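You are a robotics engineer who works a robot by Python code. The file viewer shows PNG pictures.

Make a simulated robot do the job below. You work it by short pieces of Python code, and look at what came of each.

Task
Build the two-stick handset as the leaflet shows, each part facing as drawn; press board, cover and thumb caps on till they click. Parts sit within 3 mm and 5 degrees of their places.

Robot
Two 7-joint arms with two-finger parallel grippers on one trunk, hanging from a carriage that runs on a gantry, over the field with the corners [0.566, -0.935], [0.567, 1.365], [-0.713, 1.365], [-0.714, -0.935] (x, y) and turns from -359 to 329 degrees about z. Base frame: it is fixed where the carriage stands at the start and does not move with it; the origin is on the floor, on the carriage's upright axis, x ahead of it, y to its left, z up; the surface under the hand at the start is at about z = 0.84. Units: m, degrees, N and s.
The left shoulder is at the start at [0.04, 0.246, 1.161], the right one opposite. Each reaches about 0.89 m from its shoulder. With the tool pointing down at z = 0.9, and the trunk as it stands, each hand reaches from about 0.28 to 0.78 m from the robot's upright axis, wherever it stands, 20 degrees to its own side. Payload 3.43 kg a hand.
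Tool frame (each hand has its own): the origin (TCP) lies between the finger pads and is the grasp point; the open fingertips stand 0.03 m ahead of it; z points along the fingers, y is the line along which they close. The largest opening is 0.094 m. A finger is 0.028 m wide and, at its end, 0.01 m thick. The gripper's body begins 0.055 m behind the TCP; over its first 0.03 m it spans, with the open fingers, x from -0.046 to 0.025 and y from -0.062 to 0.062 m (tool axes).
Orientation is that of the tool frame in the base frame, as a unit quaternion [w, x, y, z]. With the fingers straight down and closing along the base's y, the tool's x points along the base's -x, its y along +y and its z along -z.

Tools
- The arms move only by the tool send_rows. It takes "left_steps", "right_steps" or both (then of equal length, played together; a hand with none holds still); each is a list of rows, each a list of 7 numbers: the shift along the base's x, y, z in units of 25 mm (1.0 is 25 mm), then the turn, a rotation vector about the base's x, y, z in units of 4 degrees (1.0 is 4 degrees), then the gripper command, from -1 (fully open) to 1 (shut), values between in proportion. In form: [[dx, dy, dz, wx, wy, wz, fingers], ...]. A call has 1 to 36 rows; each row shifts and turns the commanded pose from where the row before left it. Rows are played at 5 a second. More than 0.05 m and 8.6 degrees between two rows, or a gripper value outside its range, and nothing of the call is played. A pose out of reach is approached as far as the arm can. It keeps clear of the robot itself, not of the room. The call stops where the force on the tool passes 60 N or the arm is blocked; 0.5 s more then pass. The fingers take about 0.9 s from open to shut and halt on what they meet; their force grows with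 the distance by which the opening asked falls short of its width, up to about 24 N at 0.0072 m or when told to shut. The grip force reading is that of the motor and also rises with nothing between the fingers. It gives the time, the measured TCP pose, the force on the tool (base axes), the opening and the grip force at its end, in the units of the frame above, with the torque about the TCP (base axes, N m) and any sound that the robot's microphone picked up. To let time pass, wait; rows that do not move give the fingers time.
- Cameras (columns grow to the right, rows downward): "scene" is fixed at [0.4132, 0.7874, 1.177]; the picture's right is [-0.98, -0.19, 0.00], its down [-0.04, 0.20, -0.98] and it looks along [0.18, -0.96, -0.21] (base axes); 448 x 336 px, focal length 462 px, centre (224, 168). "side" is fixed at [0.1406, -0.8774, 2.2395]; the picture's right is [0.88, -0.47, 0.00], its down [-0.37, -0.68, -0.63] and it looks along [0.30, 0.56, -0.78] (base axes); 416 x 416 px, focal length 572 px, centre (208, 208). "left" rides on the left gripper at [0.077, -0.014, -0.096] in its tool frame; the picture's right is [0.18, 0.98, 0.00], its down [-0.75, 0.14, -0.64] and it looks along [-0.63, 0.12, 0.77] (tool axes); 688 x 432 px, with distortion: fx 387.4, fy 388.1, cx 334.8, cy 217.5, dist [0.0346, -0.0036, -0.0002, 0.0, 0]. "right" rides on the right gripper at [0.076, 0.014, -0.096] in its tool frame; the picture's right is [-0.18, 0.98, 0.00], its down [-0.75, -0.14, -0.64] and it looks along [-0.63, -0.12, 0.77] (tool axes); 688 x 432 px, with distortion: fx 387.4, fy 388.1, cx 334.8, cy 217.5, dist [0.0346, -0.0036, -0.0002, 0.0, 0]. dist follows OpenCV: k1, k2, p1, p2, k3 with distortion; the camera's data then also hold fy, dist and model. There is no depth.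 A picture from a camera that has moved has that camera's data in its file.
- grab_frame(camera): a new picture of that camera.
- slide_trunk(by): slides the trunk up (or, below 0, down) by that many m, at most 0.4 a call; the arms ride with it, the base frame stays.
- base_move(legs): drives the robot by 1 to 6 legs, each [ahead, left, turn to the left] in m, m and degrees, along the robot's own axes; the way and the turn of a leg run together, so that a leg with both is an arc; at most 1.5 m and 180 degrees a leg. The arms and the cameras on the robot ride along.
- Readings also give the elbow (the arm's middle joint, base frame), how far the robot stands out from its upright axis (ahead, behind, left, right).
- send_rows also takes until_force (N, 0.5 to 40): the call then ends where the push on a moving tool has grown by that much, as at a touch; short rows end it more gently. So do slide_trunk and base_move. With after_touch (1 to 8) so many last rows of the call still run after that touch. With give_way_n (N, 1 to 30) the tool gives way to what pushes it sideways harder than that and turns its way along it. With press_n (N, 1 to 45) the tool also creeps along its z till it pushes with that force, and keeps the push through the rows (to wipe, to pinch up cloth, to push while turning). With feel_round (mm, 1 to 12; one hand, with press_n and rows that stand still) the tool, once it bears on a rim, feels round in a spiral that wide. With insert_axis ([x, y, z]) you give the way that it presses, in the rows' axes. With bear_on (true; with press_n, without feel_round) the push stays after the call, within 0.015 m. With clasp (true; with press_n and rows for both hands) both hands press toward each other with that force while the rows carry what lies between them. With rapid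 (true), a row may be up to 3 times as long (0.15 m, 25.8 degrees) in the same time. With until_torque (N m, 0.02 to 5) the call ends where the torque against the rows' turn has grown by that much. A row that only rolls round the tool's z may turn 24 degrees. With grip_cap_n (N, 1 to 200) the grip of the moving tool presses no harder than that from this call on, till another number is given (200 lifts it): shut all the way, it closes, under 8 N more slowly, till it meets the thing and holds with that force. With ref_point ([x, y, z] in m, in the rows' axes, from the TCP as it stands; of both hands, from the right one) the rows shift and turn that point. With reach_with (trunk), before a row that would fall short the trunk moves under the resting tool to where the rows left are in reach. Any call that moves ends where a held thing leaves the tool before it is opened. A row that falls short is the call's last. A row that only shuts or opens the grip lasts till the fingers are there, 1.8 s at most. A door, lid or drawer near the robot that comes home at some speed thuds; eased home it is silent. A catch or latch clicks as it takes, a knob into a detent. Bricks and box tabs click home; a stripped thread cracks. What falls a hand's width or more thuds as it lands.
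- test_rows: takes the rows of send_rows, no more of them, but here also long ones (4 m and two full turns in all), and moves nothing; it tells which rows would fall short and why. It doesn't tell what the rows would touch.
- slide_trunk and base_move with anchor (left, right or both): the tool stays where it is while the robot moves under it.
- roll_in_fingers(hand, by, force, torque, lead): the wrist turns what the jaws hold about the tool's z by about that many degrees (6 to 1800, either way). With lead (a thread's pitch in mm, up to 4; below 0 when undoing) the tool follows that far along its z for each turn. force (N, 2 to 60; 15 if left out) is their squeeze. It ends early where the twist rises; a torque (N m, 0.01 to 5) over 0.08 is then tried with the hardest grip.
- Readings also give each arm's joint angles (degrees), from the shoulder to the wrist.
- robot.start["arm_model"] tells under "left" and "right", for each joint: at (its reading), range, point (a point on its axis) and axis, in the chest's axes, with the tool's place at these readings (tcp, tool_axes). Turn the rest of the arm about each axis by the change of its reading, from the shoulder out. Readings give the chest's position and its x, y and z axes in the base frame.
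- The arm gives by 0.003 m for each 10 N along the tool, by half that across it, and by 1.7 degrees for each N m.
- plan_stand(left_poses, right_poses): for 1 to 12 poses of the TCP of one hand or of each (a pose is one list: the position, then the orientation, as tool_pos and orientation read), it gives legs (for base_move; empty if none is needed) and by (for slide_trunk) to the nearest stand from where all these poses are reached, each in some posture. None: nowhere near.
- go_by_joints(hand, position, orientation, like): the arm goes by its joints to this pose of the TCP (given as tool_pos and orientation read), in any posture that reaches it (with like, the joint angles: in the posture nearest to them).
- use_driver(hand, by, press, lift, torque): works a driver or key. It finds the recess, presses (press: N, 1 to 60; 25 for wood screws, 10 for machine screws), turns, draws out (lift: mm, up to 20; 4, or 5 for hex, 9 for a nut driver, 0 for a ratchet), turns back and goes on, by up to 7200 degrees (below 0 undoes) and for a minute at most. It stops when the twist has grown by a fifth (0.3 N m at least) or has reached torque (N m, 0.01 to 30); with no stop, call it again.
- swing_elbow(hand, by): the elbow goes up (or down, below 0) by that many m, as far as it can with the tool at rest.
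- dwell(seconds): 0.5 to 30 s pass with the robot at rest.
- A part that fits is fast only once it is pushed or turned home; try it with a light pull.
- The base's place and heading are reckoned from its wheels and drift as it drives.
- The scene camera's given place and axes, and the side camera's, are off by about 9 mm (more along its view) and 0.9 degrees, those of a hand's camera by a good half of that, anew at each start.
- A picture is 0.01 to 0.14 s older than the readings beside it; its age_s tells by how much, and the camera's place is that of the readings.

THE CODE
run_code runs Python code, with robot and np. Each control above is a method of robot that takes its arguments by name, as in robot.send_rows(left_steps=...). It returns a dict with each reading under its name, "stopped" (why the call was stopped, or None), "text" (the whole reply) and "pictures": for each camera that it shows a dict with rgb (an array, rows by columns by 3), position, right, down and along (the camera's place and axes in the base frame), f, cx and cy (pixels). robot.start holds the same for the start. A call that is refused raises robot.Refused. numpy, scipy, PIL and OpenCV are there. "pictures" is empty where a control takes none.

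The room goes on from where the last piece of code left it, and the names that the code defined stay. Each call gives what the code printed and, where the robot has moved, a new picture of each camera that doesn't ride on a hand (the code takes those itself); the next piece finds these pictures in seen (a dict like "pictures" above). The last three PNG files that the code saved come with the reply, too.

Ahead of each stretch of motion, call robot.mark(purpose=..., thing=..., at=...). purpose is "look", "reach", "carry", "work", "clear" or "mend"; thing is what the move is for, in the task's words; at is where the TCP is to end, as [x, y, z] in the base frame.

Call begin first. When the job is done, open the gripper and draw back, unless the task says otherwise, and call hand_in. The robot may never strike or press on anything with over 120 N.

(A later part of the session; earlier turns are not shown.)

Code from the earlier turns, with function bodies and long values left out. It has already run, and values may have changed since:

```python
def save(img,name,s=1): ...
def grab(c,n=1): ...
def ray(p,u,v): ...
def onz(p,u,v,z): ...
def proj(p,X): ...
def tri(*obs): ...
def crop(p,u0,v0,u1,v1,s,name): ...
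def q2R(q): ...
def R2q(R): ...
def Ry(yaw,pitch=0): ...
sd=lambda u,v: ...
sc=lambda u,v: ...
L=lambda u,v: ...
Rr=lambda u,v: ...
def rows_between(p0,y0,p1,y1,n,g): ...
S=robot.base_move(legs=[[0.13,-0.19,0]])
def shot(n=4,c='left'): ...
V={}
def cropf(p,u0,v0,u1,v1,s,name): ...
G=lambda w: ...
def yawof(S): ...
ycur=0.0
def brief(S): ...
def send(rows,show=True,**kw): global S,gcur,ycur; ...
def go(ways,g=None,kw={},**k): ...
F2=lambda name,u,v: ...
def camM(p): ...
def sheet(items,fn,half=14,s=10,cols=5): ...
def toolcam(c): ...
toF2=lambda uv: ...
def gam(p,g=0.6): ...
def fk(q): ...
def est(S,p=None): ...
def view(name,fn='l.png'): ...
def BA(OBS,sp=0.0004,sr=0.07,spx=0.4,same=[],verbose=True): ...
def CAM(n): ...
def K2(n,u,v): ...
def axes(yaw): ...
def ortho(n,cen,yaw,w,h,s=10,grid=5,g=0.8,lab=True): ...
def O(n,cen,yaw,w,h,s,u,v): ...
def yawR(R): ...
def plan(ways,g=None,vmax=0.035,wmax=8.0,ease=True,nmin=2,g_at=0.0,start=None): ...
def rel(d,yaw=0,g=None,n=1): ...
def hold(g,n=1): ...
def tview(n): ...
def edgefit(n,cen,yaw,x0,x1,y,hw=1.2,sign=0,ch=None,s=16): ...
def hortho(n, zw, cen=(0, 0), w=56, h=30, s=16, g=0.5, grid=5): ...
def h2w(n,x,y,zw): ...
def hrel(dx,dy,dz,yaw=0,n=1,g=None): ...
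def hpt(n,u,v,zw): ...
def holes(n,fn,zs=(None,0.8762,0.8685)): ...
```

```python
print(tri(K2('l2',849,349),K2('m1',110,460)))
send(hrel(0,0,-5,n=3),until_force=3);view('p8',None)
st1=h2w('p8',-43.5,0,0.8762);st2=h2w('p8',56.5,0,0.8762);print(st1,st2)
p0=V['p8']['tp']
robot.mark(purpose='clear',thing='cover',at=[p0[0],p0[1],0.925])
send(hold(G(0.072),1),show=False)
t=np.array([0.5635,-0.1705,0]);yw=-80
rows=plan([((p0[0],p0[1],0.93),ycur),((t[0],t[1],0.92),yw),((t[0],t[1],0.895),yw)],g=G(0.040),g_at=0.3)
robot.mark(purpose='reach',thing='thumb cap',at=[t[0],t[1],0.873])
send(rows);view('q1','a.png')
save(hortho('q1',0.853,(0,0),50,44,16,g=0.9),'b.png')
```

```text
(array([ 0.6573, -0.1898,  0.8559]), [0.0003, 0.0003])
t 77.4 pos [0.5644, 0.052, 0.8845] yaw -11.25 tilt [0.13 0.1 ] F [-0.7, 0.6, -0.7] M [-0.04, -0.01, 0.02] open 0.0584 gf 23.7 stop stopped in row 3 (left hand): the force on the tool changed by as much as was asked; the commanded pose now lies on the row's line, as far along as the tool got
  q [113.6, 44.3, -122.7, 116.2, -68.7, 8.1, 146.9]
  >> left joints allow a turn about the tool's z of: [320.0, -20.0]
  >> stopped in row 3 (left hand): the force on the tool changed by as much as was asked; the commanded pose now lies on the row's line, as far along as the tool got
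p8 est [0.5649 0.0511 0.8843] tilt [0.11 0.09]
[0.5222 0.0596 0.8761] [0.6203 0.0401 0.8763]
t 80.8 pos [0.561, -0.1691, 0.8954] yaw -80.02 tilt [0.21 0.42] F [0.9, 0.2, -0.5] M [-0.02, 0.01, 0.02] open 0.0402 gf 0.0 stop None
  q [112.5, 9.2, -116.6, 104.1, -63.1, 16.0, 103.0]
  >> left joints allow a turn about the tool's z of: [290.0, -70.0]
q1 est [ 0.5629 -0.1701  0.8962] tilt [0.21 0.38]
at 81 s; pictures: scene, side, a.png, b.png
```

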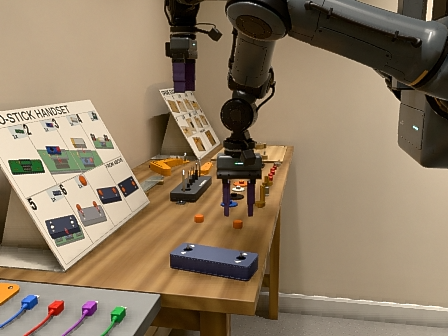

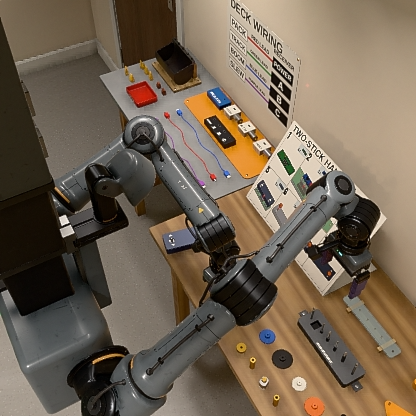

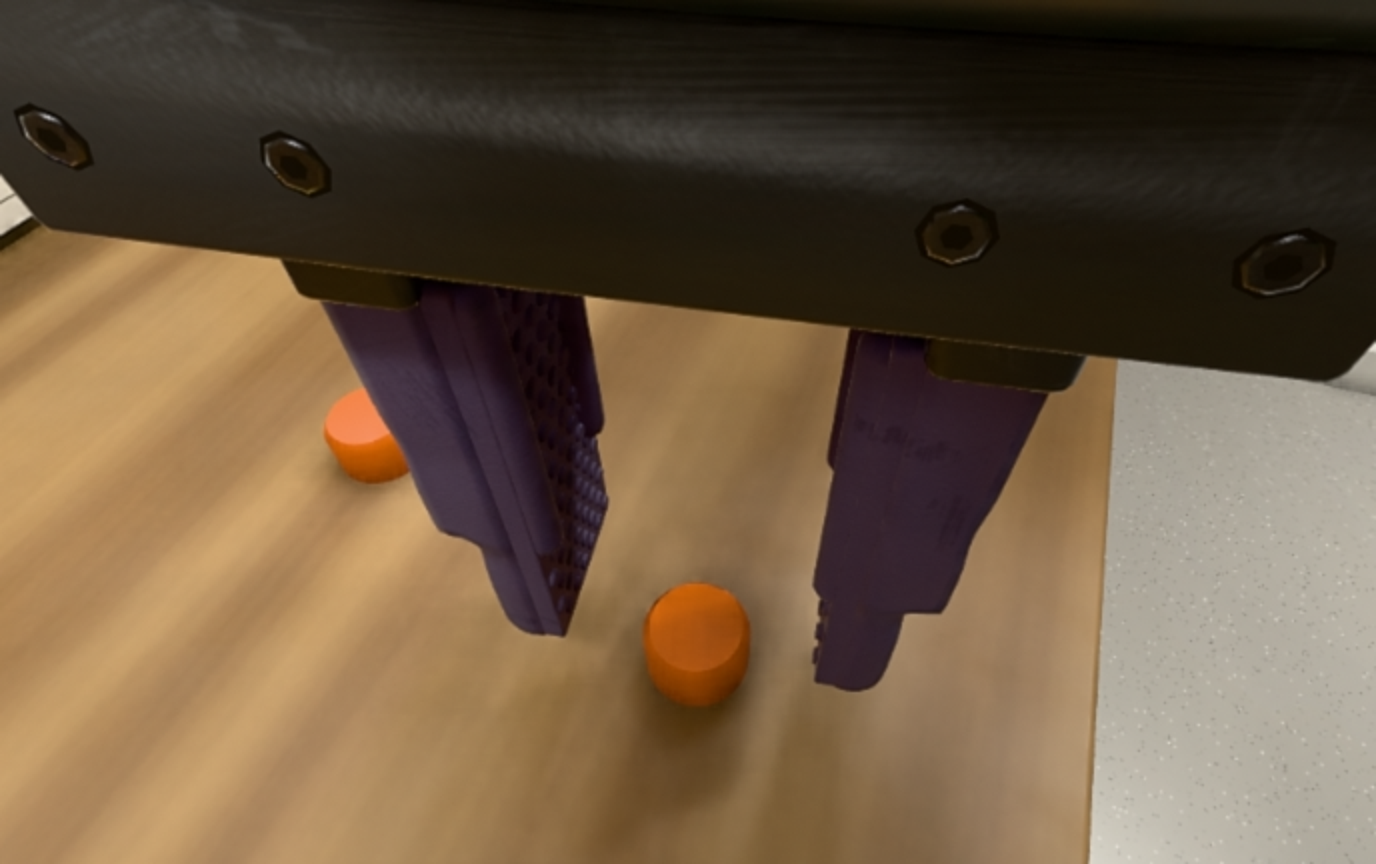

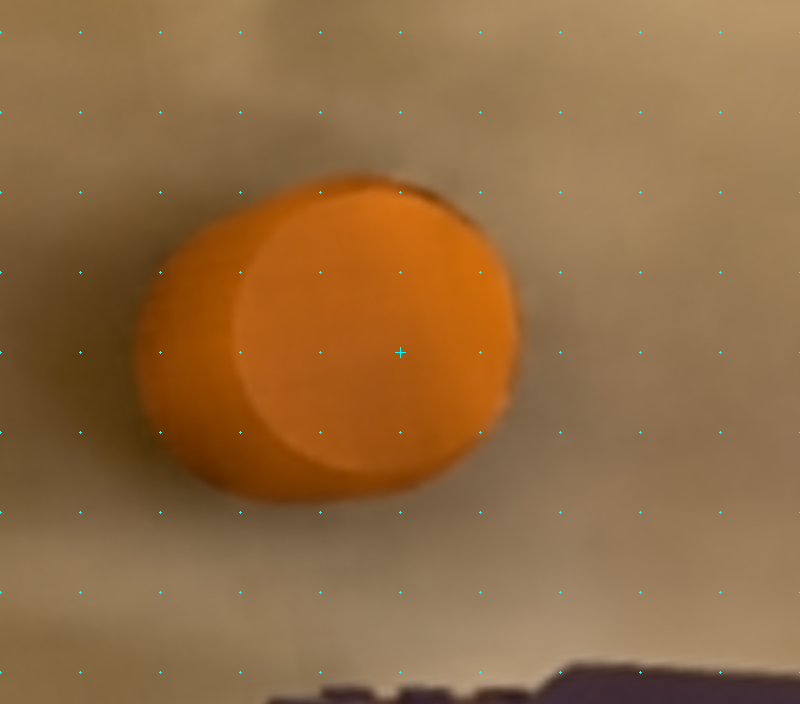

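```python
send(hrel(-1.2,1.3,-14,n=2)+hrel(0,0,-8,n=2,g=G(0.032))+hold(G(0.032))+hold(1.0,1));view('q2','a.png')
save(np.hstack([hortho('q2',z,(0,0),36,36,18,g=0.7) for z in (0.8537,0.8397)]),'b.png')
```

```text
t 82.4 pos [0.5628, -0.1684, 0.8734] yaw -79.86 tilt [0.21 0.42] F [-0.2, -0.3, 0.0] M [-0.01, 0.02, -0.02] open 0.02 gf 23.8 stop None
  q [109.9, 8.8, -117.9, 103.2, -62.0, 13.6, 102.4]
  >> left joints allow a turn about the tool's z of: [290.0, -70.0]
q2 est [ 0.5636 -0.1691  0.8733] tilt [0.21 0.32]
at 82 s; pictures: scene, side, a.png, b.png
```

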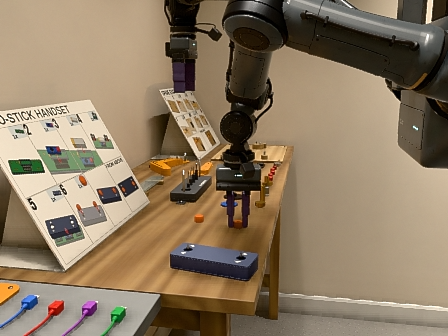

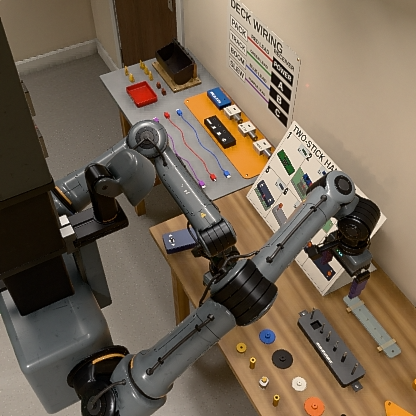

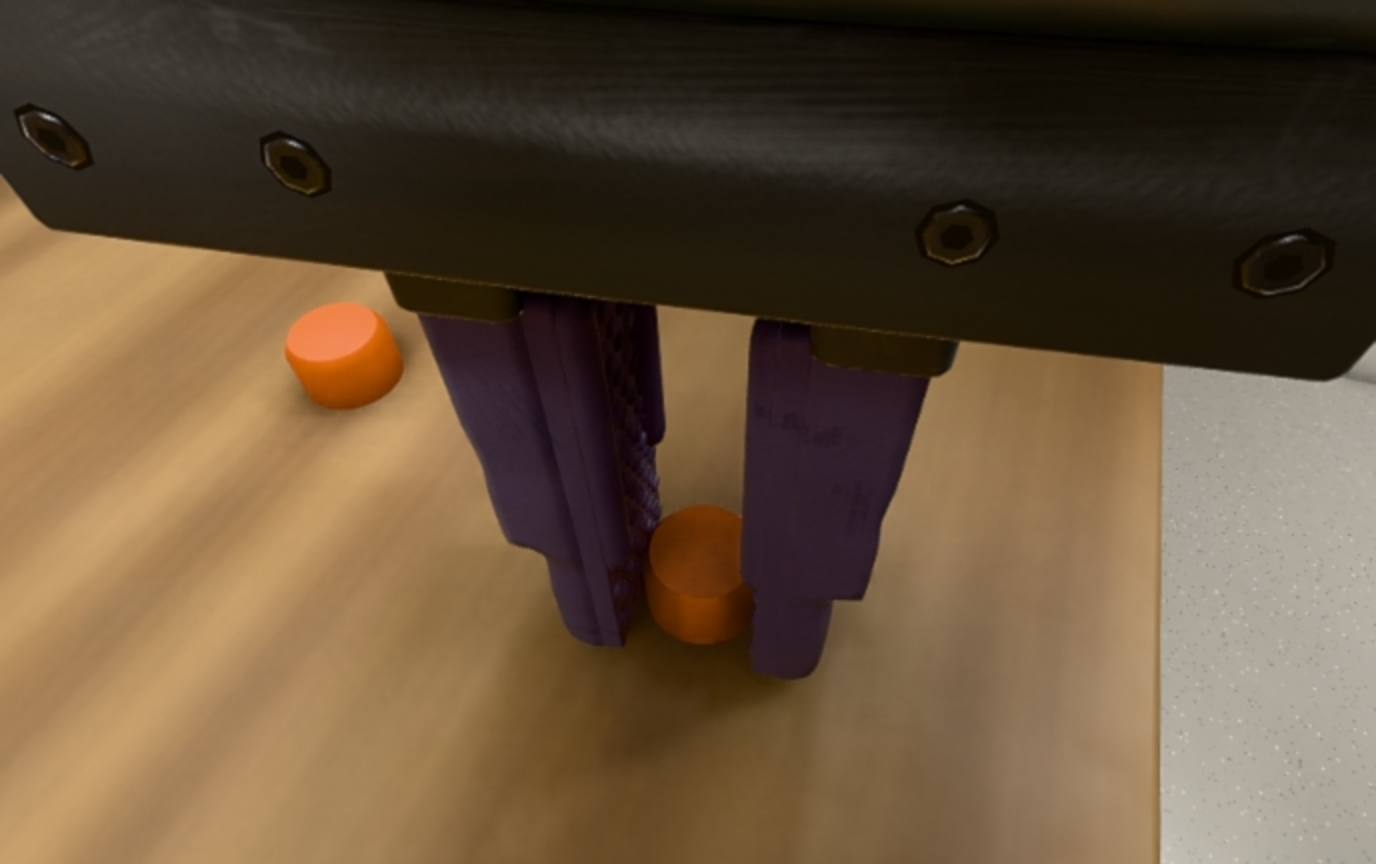

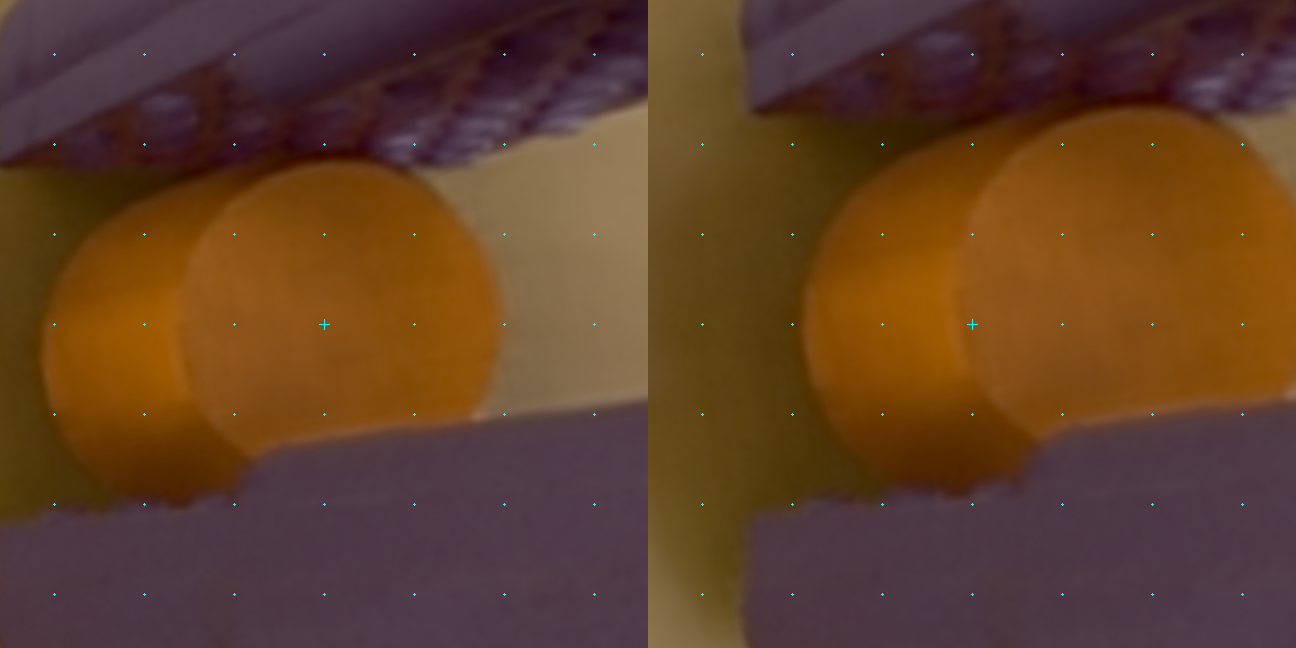

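```python
cap1=onz(*K2('q2',334,331),0.8537);print(cap1)
p0=V['q2']['tp'];yw=-101.3;ex,ey=axes(yw);t=st1+0.005*ex
robot.mark(purpose='carry',thing='thumb cap',at=[st1[0],st1[1],0.903])
go([((p0[0],p0[1],0.92),ycur),((t[0],t[1],0.94),yw),((t[0],t[1],0.928),yw)]);view('q3','a.png')
save(np.hstack([hortho('q3',z,(-0.01,0),44,50,16,g=0.6) for z in (0.8762,0.8668)]),'b.png')
```

```text
[ 0.6569 -0.1927  0.8537]
t 85.0 pos [0.5199, 0.0532, 0.9263] yaw -101.61 tilt [-0.09 -0.07] F [-0.2, 0.1, 0.3] M [-0.02, 0.04, -0.03] open 0.02 gf 23.8 stop None
  q [126.9, 46.2, -129.3, 127.3, -66.5, 13.1, 63.0]
  >> left joints allow a turn about the tool's z of: [230.0, -110.0]
q3 est [0.5209 0.0533 0.9267] tilt [-0.   -0.05]
at 85 s; pictures: scene, side, a.png, b.png
```

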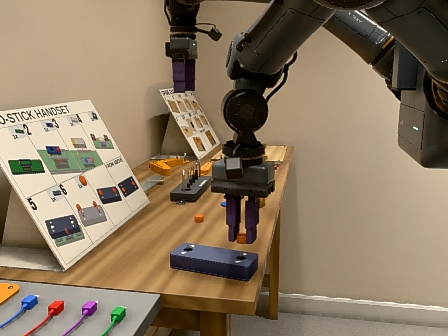

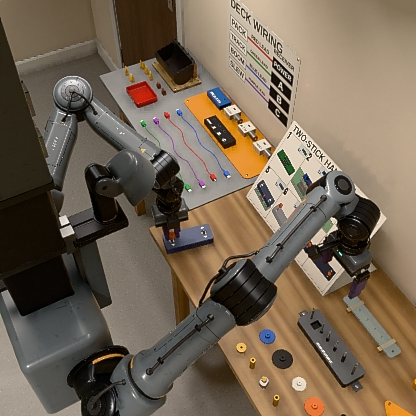

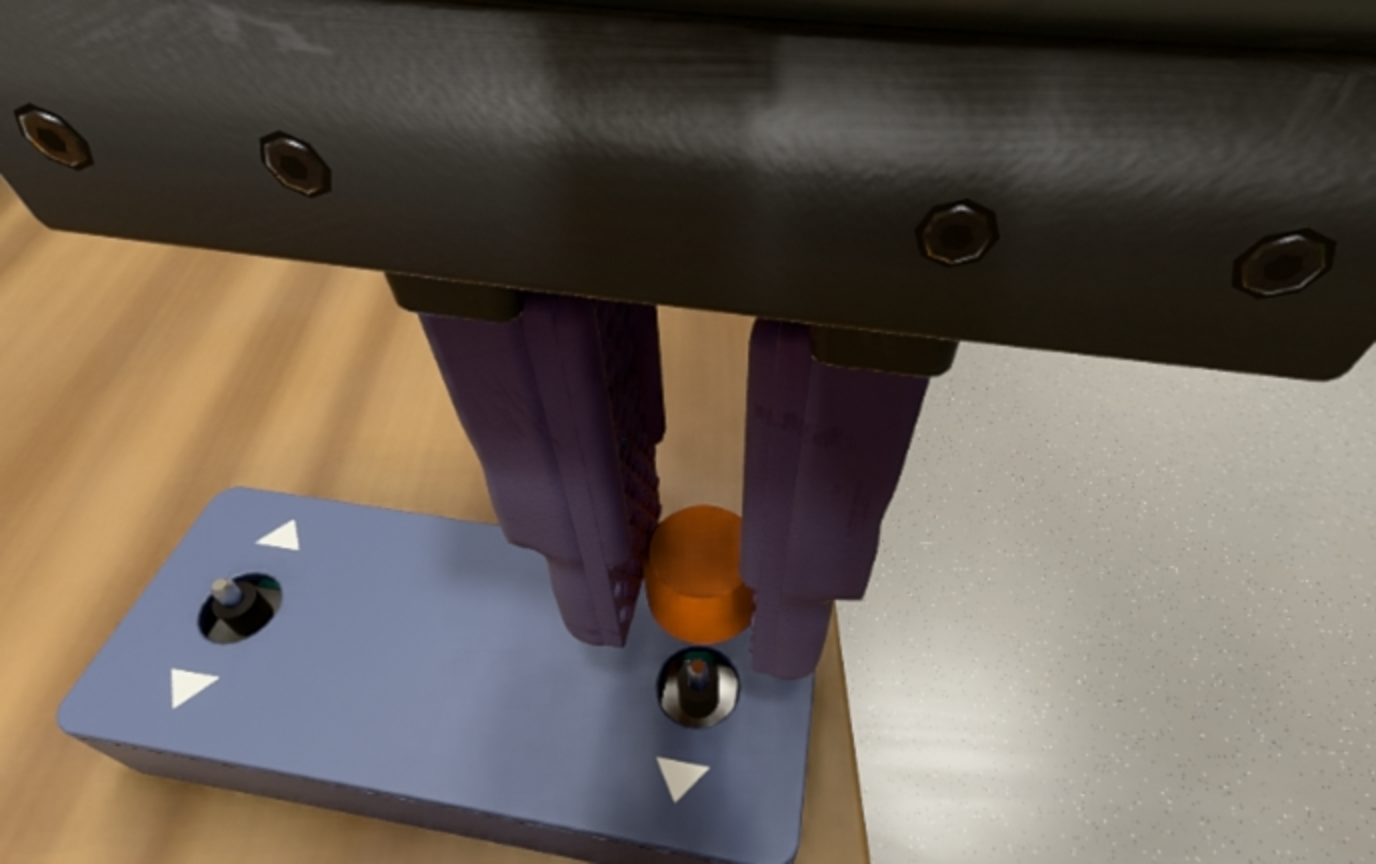

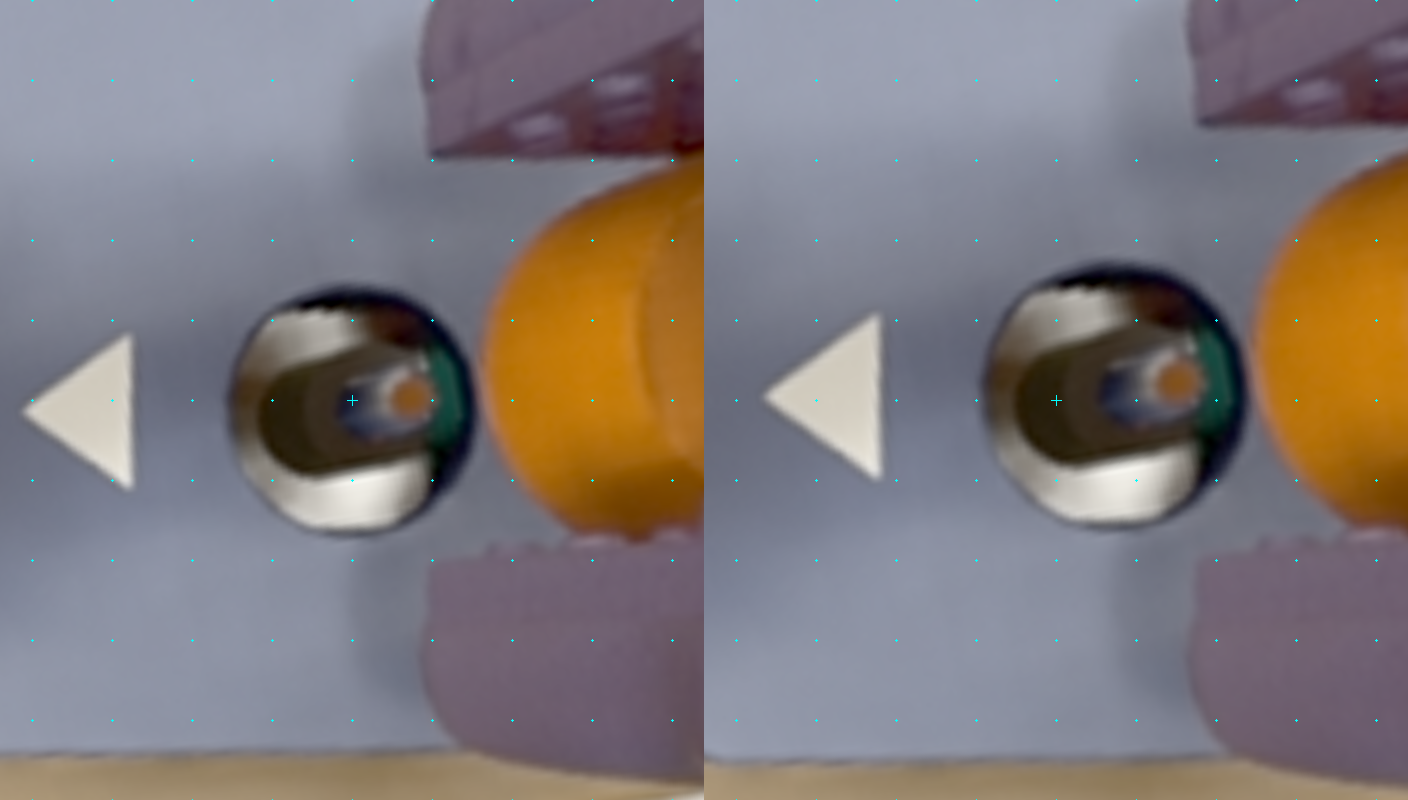

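```python
from scipy import ndimage as ndi
def tris(n,guess,zw=0.8672):
    out=[]
    for gx,gy in guess:
        im=hortho(n,zw,(gx/1e3,gy/1e3),16,18,16,g=1,grid=0).astype(float)[...,0]
        m=im>(np.median(im)+np.percentile(im,97))/2;l,k=ndi.label(m);i=1+np.argmax(ndi.sum(m,l,range(1,k+1)))
        v,u=ndi.center_of_mass(l==i);out.append((gx+u/16-8,gy+9-v/16,(l==i).sum()/256))
    out=np.array(out);sc_=100/np.linalg.norm(out[1,:2]-out[0,:2]);cp=tview(n)['position'][:2]*1e3
    adj=cp+(out[:,:2]-cp)*sc_
    print(n,'raw',out.round(2).tolist(),'scale %.4f'%sc_,'adj',adj.round(2).tolist());return out,adj
tris('q3',[(-23.5,0),(-23.5,100),(11,100)])
send(hrel(-7.1,0,-9,n=2)+hrel(0,0,-5,n=2),until_force=3);view('q4','a.png')
tris('q4',[(-16.5,0),(-16.5,100),(18,100)])
save(hortho('q4',0.8668,(-0.01,0),44,50,16,g=0.6),'b.png')
```

```text
q3 raw [[-23.59, 0.15, 37.06], [-24.44, 100.9, 39.77], [10.54, 101.21, 41.98]] scale 0.9925 adj [[-23.91, 0.04], [-24.75, 100.04], [9.97, 100.34]]
t 86.3 pos [0.5221, 0.0618, 0.9132] yaw -101.45 tilt [-0.09 -0.07] F [0.4, 0.2, 0.0] M [0.0, 0.0, 0.0] open 0.02 gf 23.7 stop None
  q [125.4, 47.1, -130.4, 126.6, -65.9, 11.2, 61.4]
  >> left joints allow a turn about the tool's z of: [230.0, -110.0]
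q4 est [0.5226 0.0611 0.9135] tilt [-0.02 -0.06]
q4 raw [[-16.34, -0.41, 35.81], [-17.0, 99.93, 39.25], [17.82, 100.2, 41.85]] scale 0.9966 adj [[-16.51, -0.46], [-17.17, 99.54], [17.54, 99.81]]
at 86 s; pictures: scene, side, a.png, b.png
```

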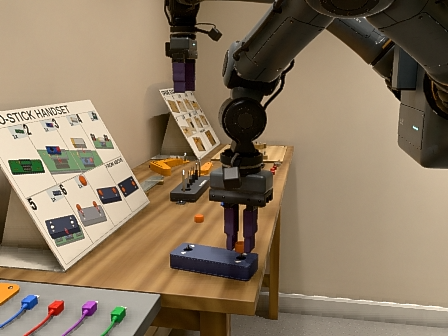

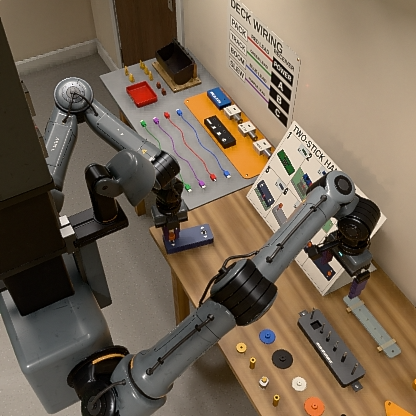

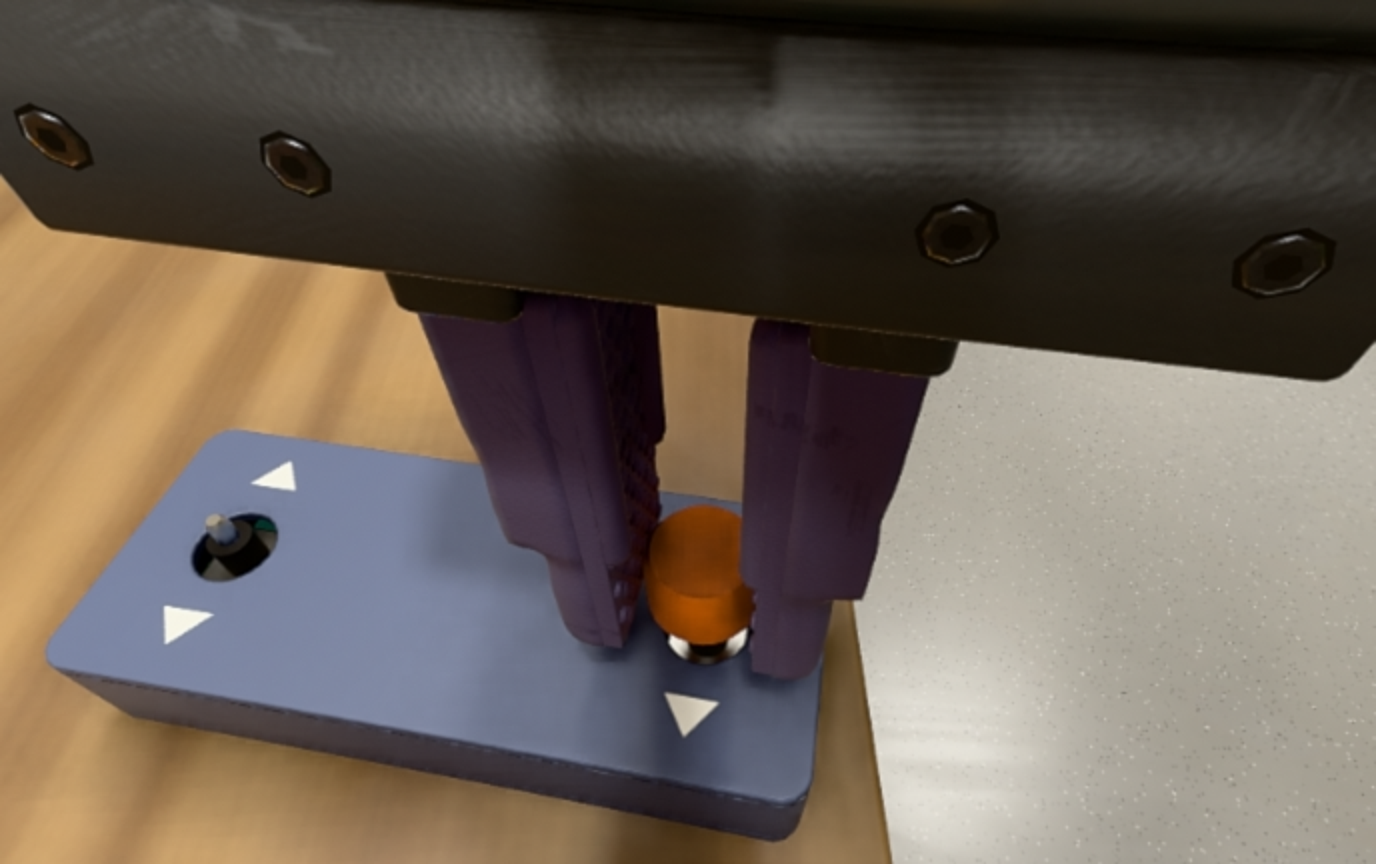

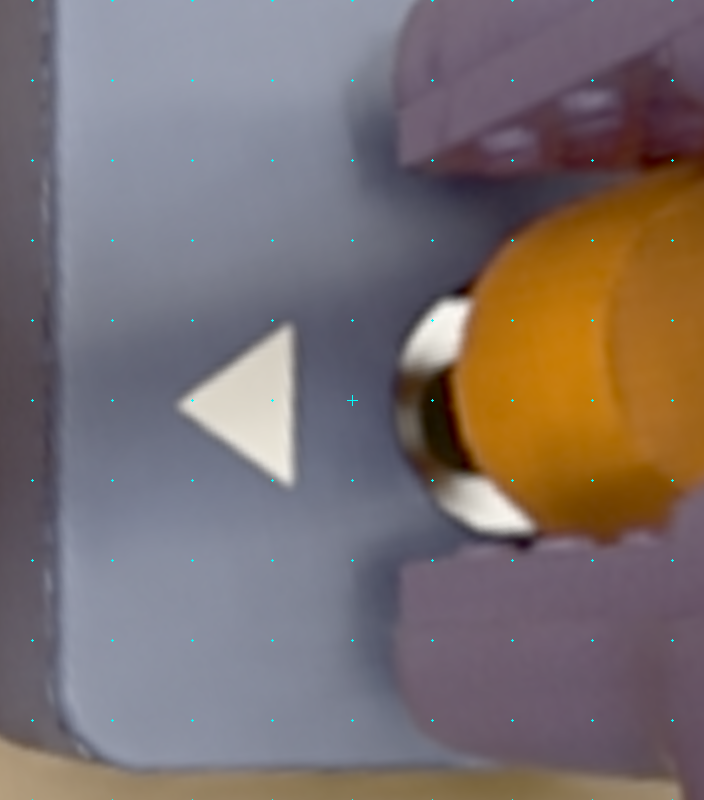

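```python
robot.mark(purpose='work',thing='thumb cap',at=[0.522,0.061,0.902])
send(hrel(-0.1,-0.6,-2.5,n=2),until_force=3,show=False);view('q5',None)
o,a=tris('q5',[(-16.5,0),(-16.5,100),(18,100)])
e=a[0]+[17.25,0]-[0.8,0.1];print(e)
if np.linalg.norm(e)<0.6:
    send(hrel(e[0],e[1],-1,n=1)+hrel(0,0,-11,n=9),until_force=7);view('q6','a.png')
    tris('q6',[(-16.5,0),(-16.5,100),(18,100)])
    crop(grab('scene',4),150,215,280,295,9,'c.png')
```

```text
q5 est [0.5218 0.0613 0.9106] tilt [ 0.06 -0.11]
q5 raw [[-15.63, 0.54, 35.75], [-16.3, 100.89, 39.27], [18.53, 101.13, 41.5]] scale 0.9965 adj [[-15.81, 0.49], [-16.47, 100.49], [18.23, 100.72]]
[0.6385 0.3874]
at 87 s; pictures: scene, side
```

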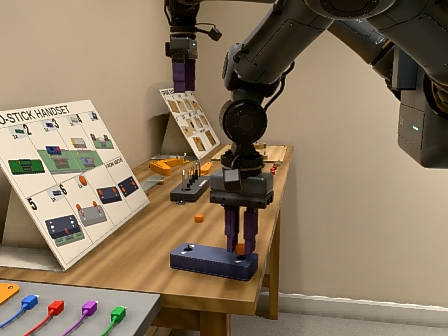

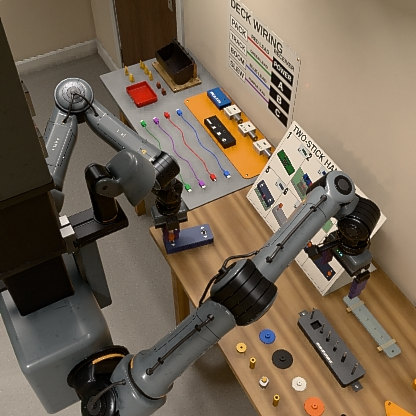

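```python
send(hrel(0.7,0.35,-0.3,n=1)+hrel(0,0,-3,n=3),until_force=3);view('q6',None)
o,a=tris('q6',[(-16.5,0),(-16.5,100),(18,100)])
e=a[0]+[17.25,0]-[0.8,0.1];print(e)
```

```text
t 88.3 pos [0.5223, 0.0608, 0.9082] yaw -101.45 tilt [-0.09 -0.07] F [0.3, -0.6, 0.0] M [0.01, -0.01, -0.01] open 0.02 gf 24.2 stop None
  q [124.6, 47.0, -130.5, 126.4, -65.5, 10.4, 61.5]
  >> left joints allow a turn about the tool's z of: [230.0, -110.0]
q6 est [0.523  0.0607 0.9082] tilt [ 0.04 -0.09]
q6 raw [[-16.21, 0.12, 36.06], [-16.91, 100.86, 39.54], [18.08, 101.16, 42.33]] scale 0.9926 adj [[-16.58, 0.01], [-17.27, 100.01], [17.46, 100.31]]
[-0.1256 -0.0893]
at 88 s; pictures: scene, side
```

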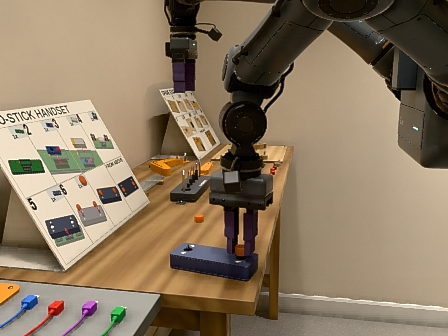

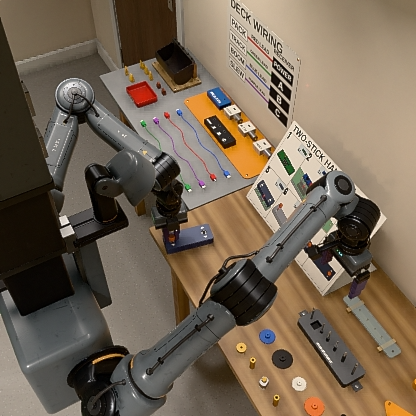

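```python
send(hrel(0,0,-10.5,n=8)+hold(1.0,2),until_force=11);view('q7','a.png')
o,a=tris('q7',[(-16.5,0),(-16.5,100),(18,100)])
crop(grab('scene',4),150,215,280,295,9,'c.png')
```

```text
t 90.5 pos [0.522, 0.0606, 0.9022] yaw -101.45 tilt [-0.09 -0.07] F [-0.1, 0.5, 0.6] M [-0.02, 0.01, 0.02] open 0.02 gf 23.7 stop stopped in row 9 (left hand): the force on the tool changed by as much as was asked; the commanded pose now lies on the row's line, as far along as the tool got
  q [120.5, 48.6, -126.3, 125.9, -68.4, 8.8, 60.7]
  >> left joints allow a turn about the tool's z of: [230.0, -110.0]
  >> heard: snap
  >> stopped in row 9 (left hand): the force on the tool changed by as much as was asked; the commanded pose now lies on the row's line, as far along as the tool got
q7 est [0.5231 0.0606 0.9022] tilt [ 0.01 -0.11]
q7 raw [[-16.82, -0.12, 36.21], [-17.52, 100.66, 39.55], [17.41, 100.89, 41.7]] scale 0.9923 adj [[-17.2, -0.23], [-17.89, 99.77], [16.76, 99.99]]
at 91 s; pictures: scene, side, a.png, c.png
```

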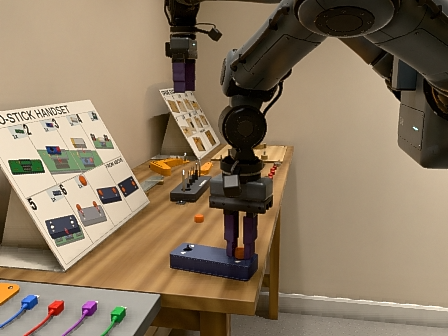

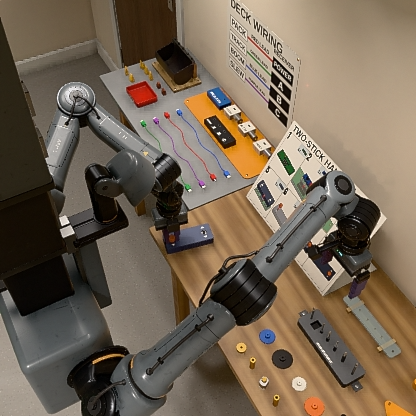

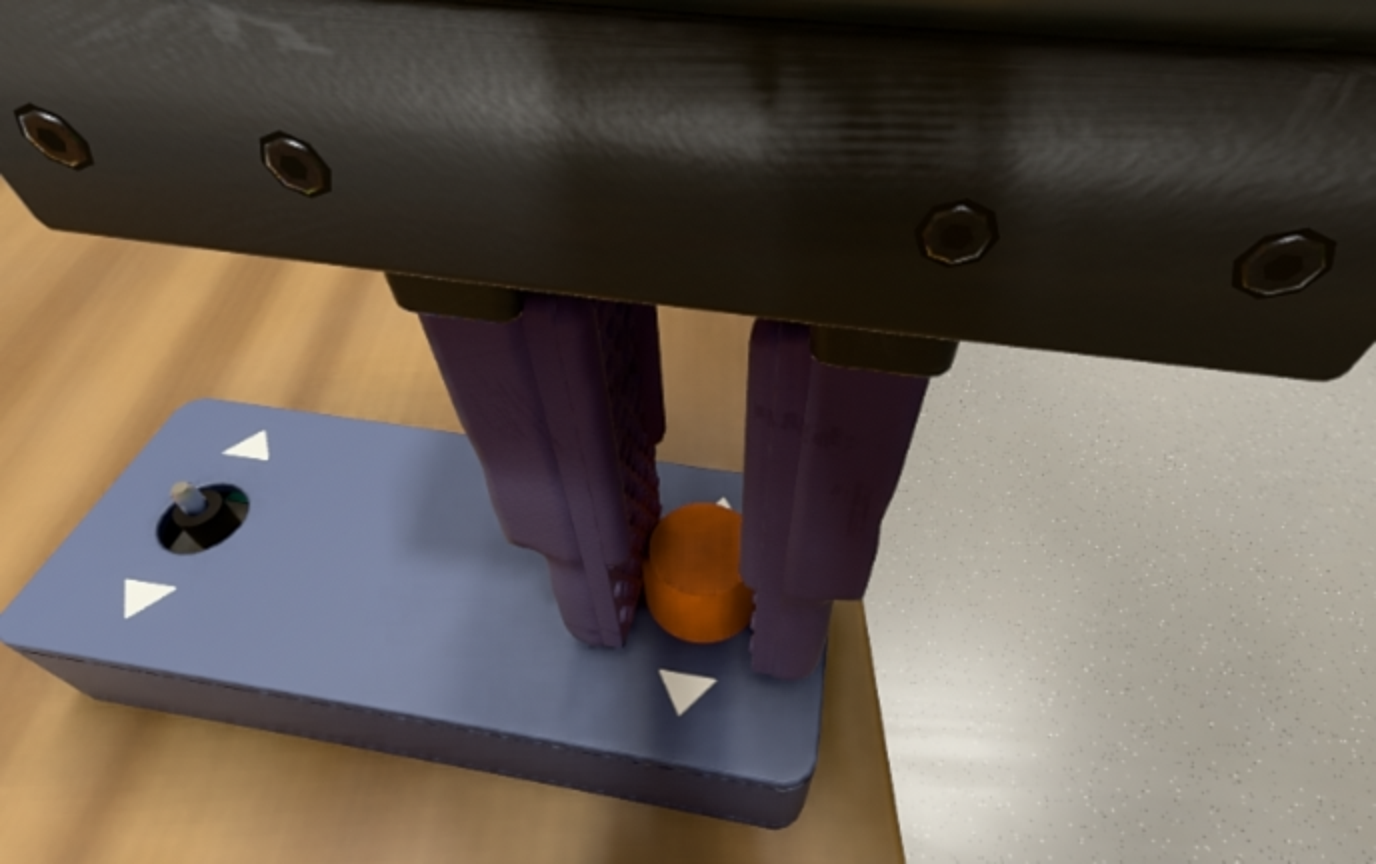

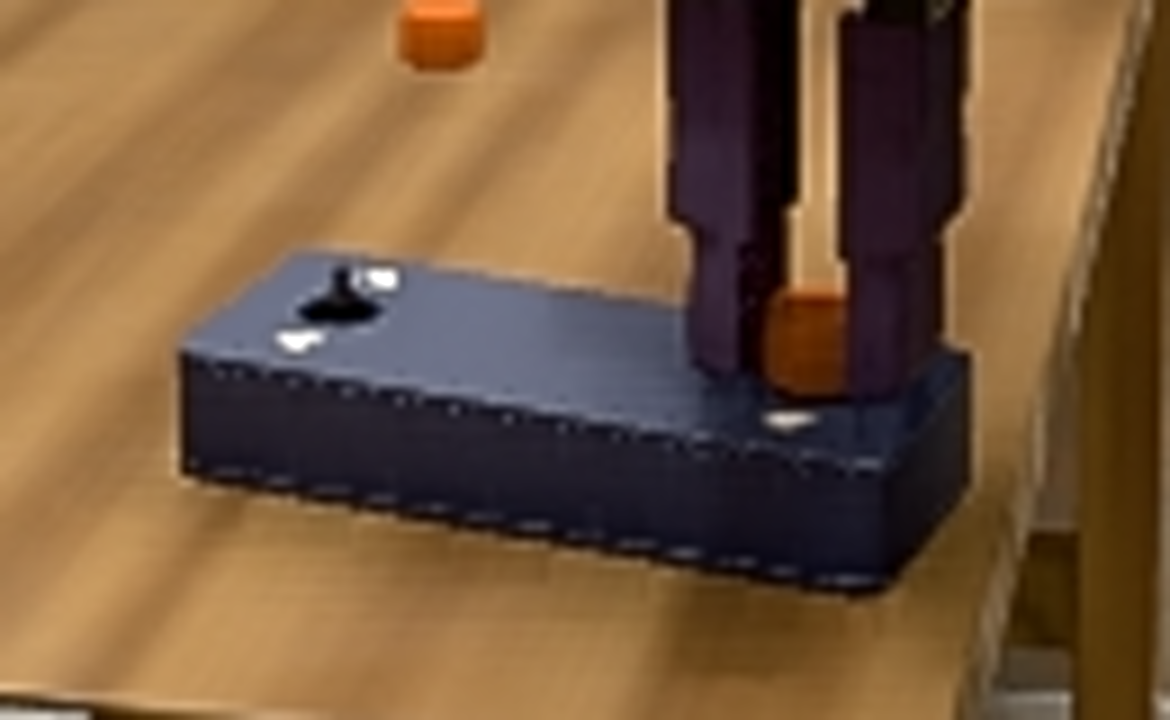

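```python
p0=V['q7']['tp'];st2=h2w('q7',-0.55,99.9,0.8762);print(st2)
robot.mark(purpose='clear',thing='thumb cap',at=[p0[0],p0[1],0.935])
send(hold(G(0.036),1),show=False)
t=cap1;yw=-101.3
rows=plan([((p0[0],p0[1],0.942),ycur),((t[0],t[1],0.92),yw),((t[0],t[1],0.895),yw)],g=G(0.040),g_at=0.3)
print(robot.test_rows(left_steps=rows+rel((0,0,-0.022)))['text'])
robot.mark(purpose='reach',thing='thumb cap',at=[t[0],t[1],0.873])
send(rows);view('r1','a.png')
save(hortho('r1',0.8537,(0,0),50,44,16,g=0.9),'b.png')
```

```text
[0.6211 0.0412 0.8763]
every row is in reach
t 94.2 pos [0.6553, -0.1916, 0.8968] yaw -101.45 tilt [ 0.07 -0.09] F [-0.9, -0.3, -0.1] M [0.01, 0.02, 0.02] open 0.0397 gf 0.0 stop None
  q [108.8, 1.0, -119.0, 79.0, -65.0, 23.7, 66.4]
  >> left joints allow a turn about the tool's z of: [260.0, -110.0]
r1 est [ 0.6558 -0.1931  0.8969] tilt [ 0.1  -0.12]
at 94 s; pictures: scene, side, a.png, b.png
```

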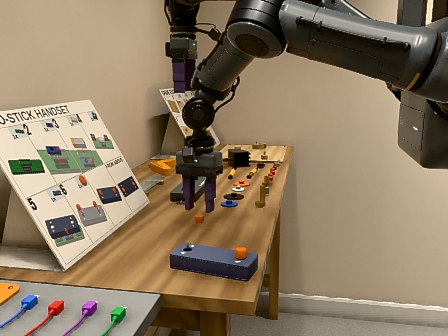

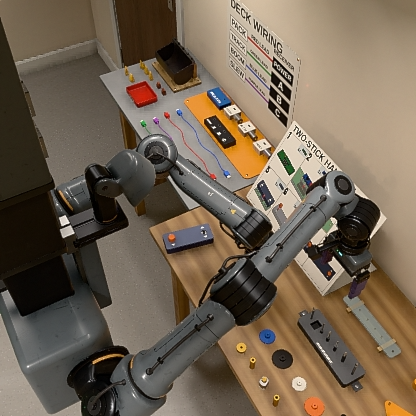

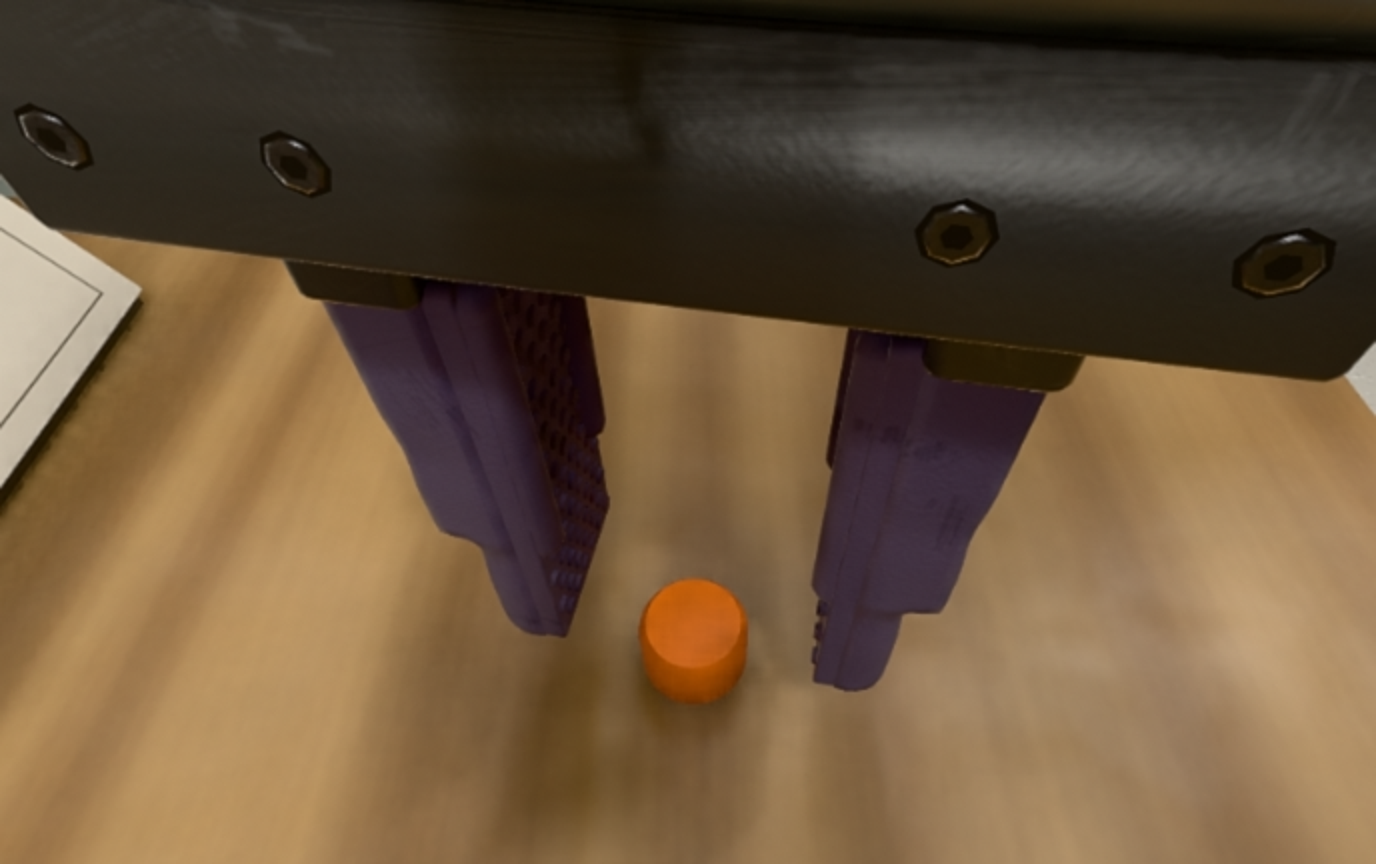

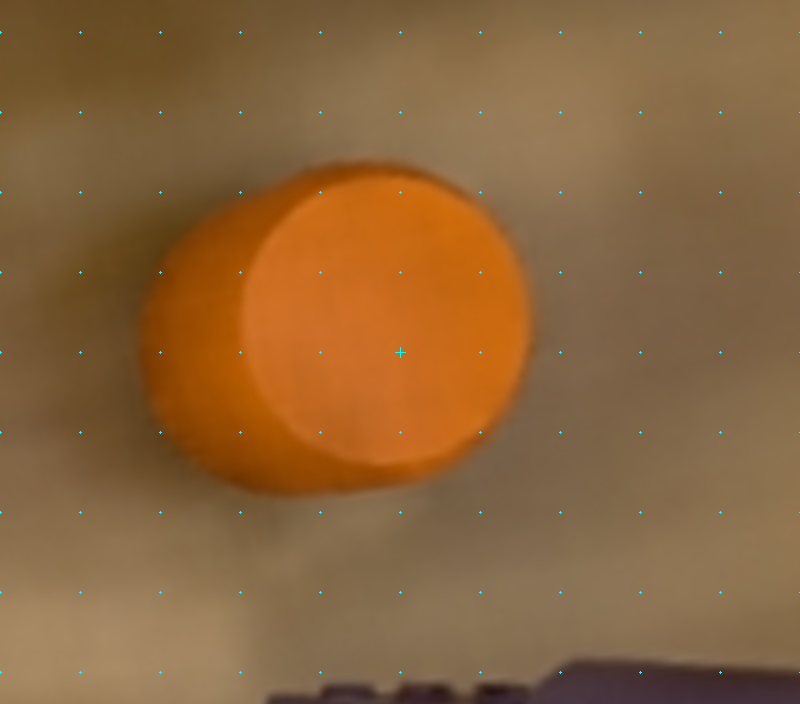

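```python
send(hrel(-0.4,2.0,-14,n=2)+hrel(0,0,-8.5,n=2,g=G(0.032))+hold(G(0.032))+hold(1.0,1));view('r2',None)
save(np.hstack([hortho('r2',z,(0,0),36,36,18,g=0.7) for z in (0.8537,0.8397)]),'c.png')
assert 0.018<S['left_opening']<0.022
p0=V['r2']['tp'];yw=-101.3;ex,ey=axes(yw);t=st2+0.005*ex
robot.mark(purpose='carry',thing='thumb cap',at=[st2[0],st2[1],0.903])
go([((p0[0],p0[1],0.92),ycur),((t[0],t[1],0.94),yw),((t[0],t[1],0.928),yw)]);view('r3','a.png')
save(np.hstack([hortho('r3',z,(-0.01,0),44,50,16,g=0.6) for z in (0.8762,0.8668)]),'b.png')
```

```text
t 95.7 pos [0.6567, -0.1931, 0.8723] yaw -101.45 tilt [ 0.07 -0.09] F [0.4, -0.7, 0.0] M [-0.02, 0.02, 0.01] open 0.02 gf 24.1 stop None
  q [106.2, 0.4, -120.0, 77.7, -63.7, 21.9, 66.1]
  >> left joints allow a turn about the tool's z of: [260.0, -110.0]
r2 est [ 0.6574 -0.1938  0.8726] tilt [ 0.11 -0.15]
t 98.2 pos [0.6205, 0.038, 0.9269] yaw -101.03 tilt [0.02 0.16] F [0.3, -0.3, -0.6] M [0.0, -0.03, 0.03] open 0.0201 gf 23.8 stop None
  q [119.2, 36.0, -125.5, 104.8, -67.6, 18.0, 53.5]
  >> left joints allow a turn about the tool's z of: [230.0, -120.0]
r3 est [0.621  0.0381 0.9274] tilt [0.13 0.18]
at 98 s; pictures: scene, side, c.png, a.png, b.png
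```

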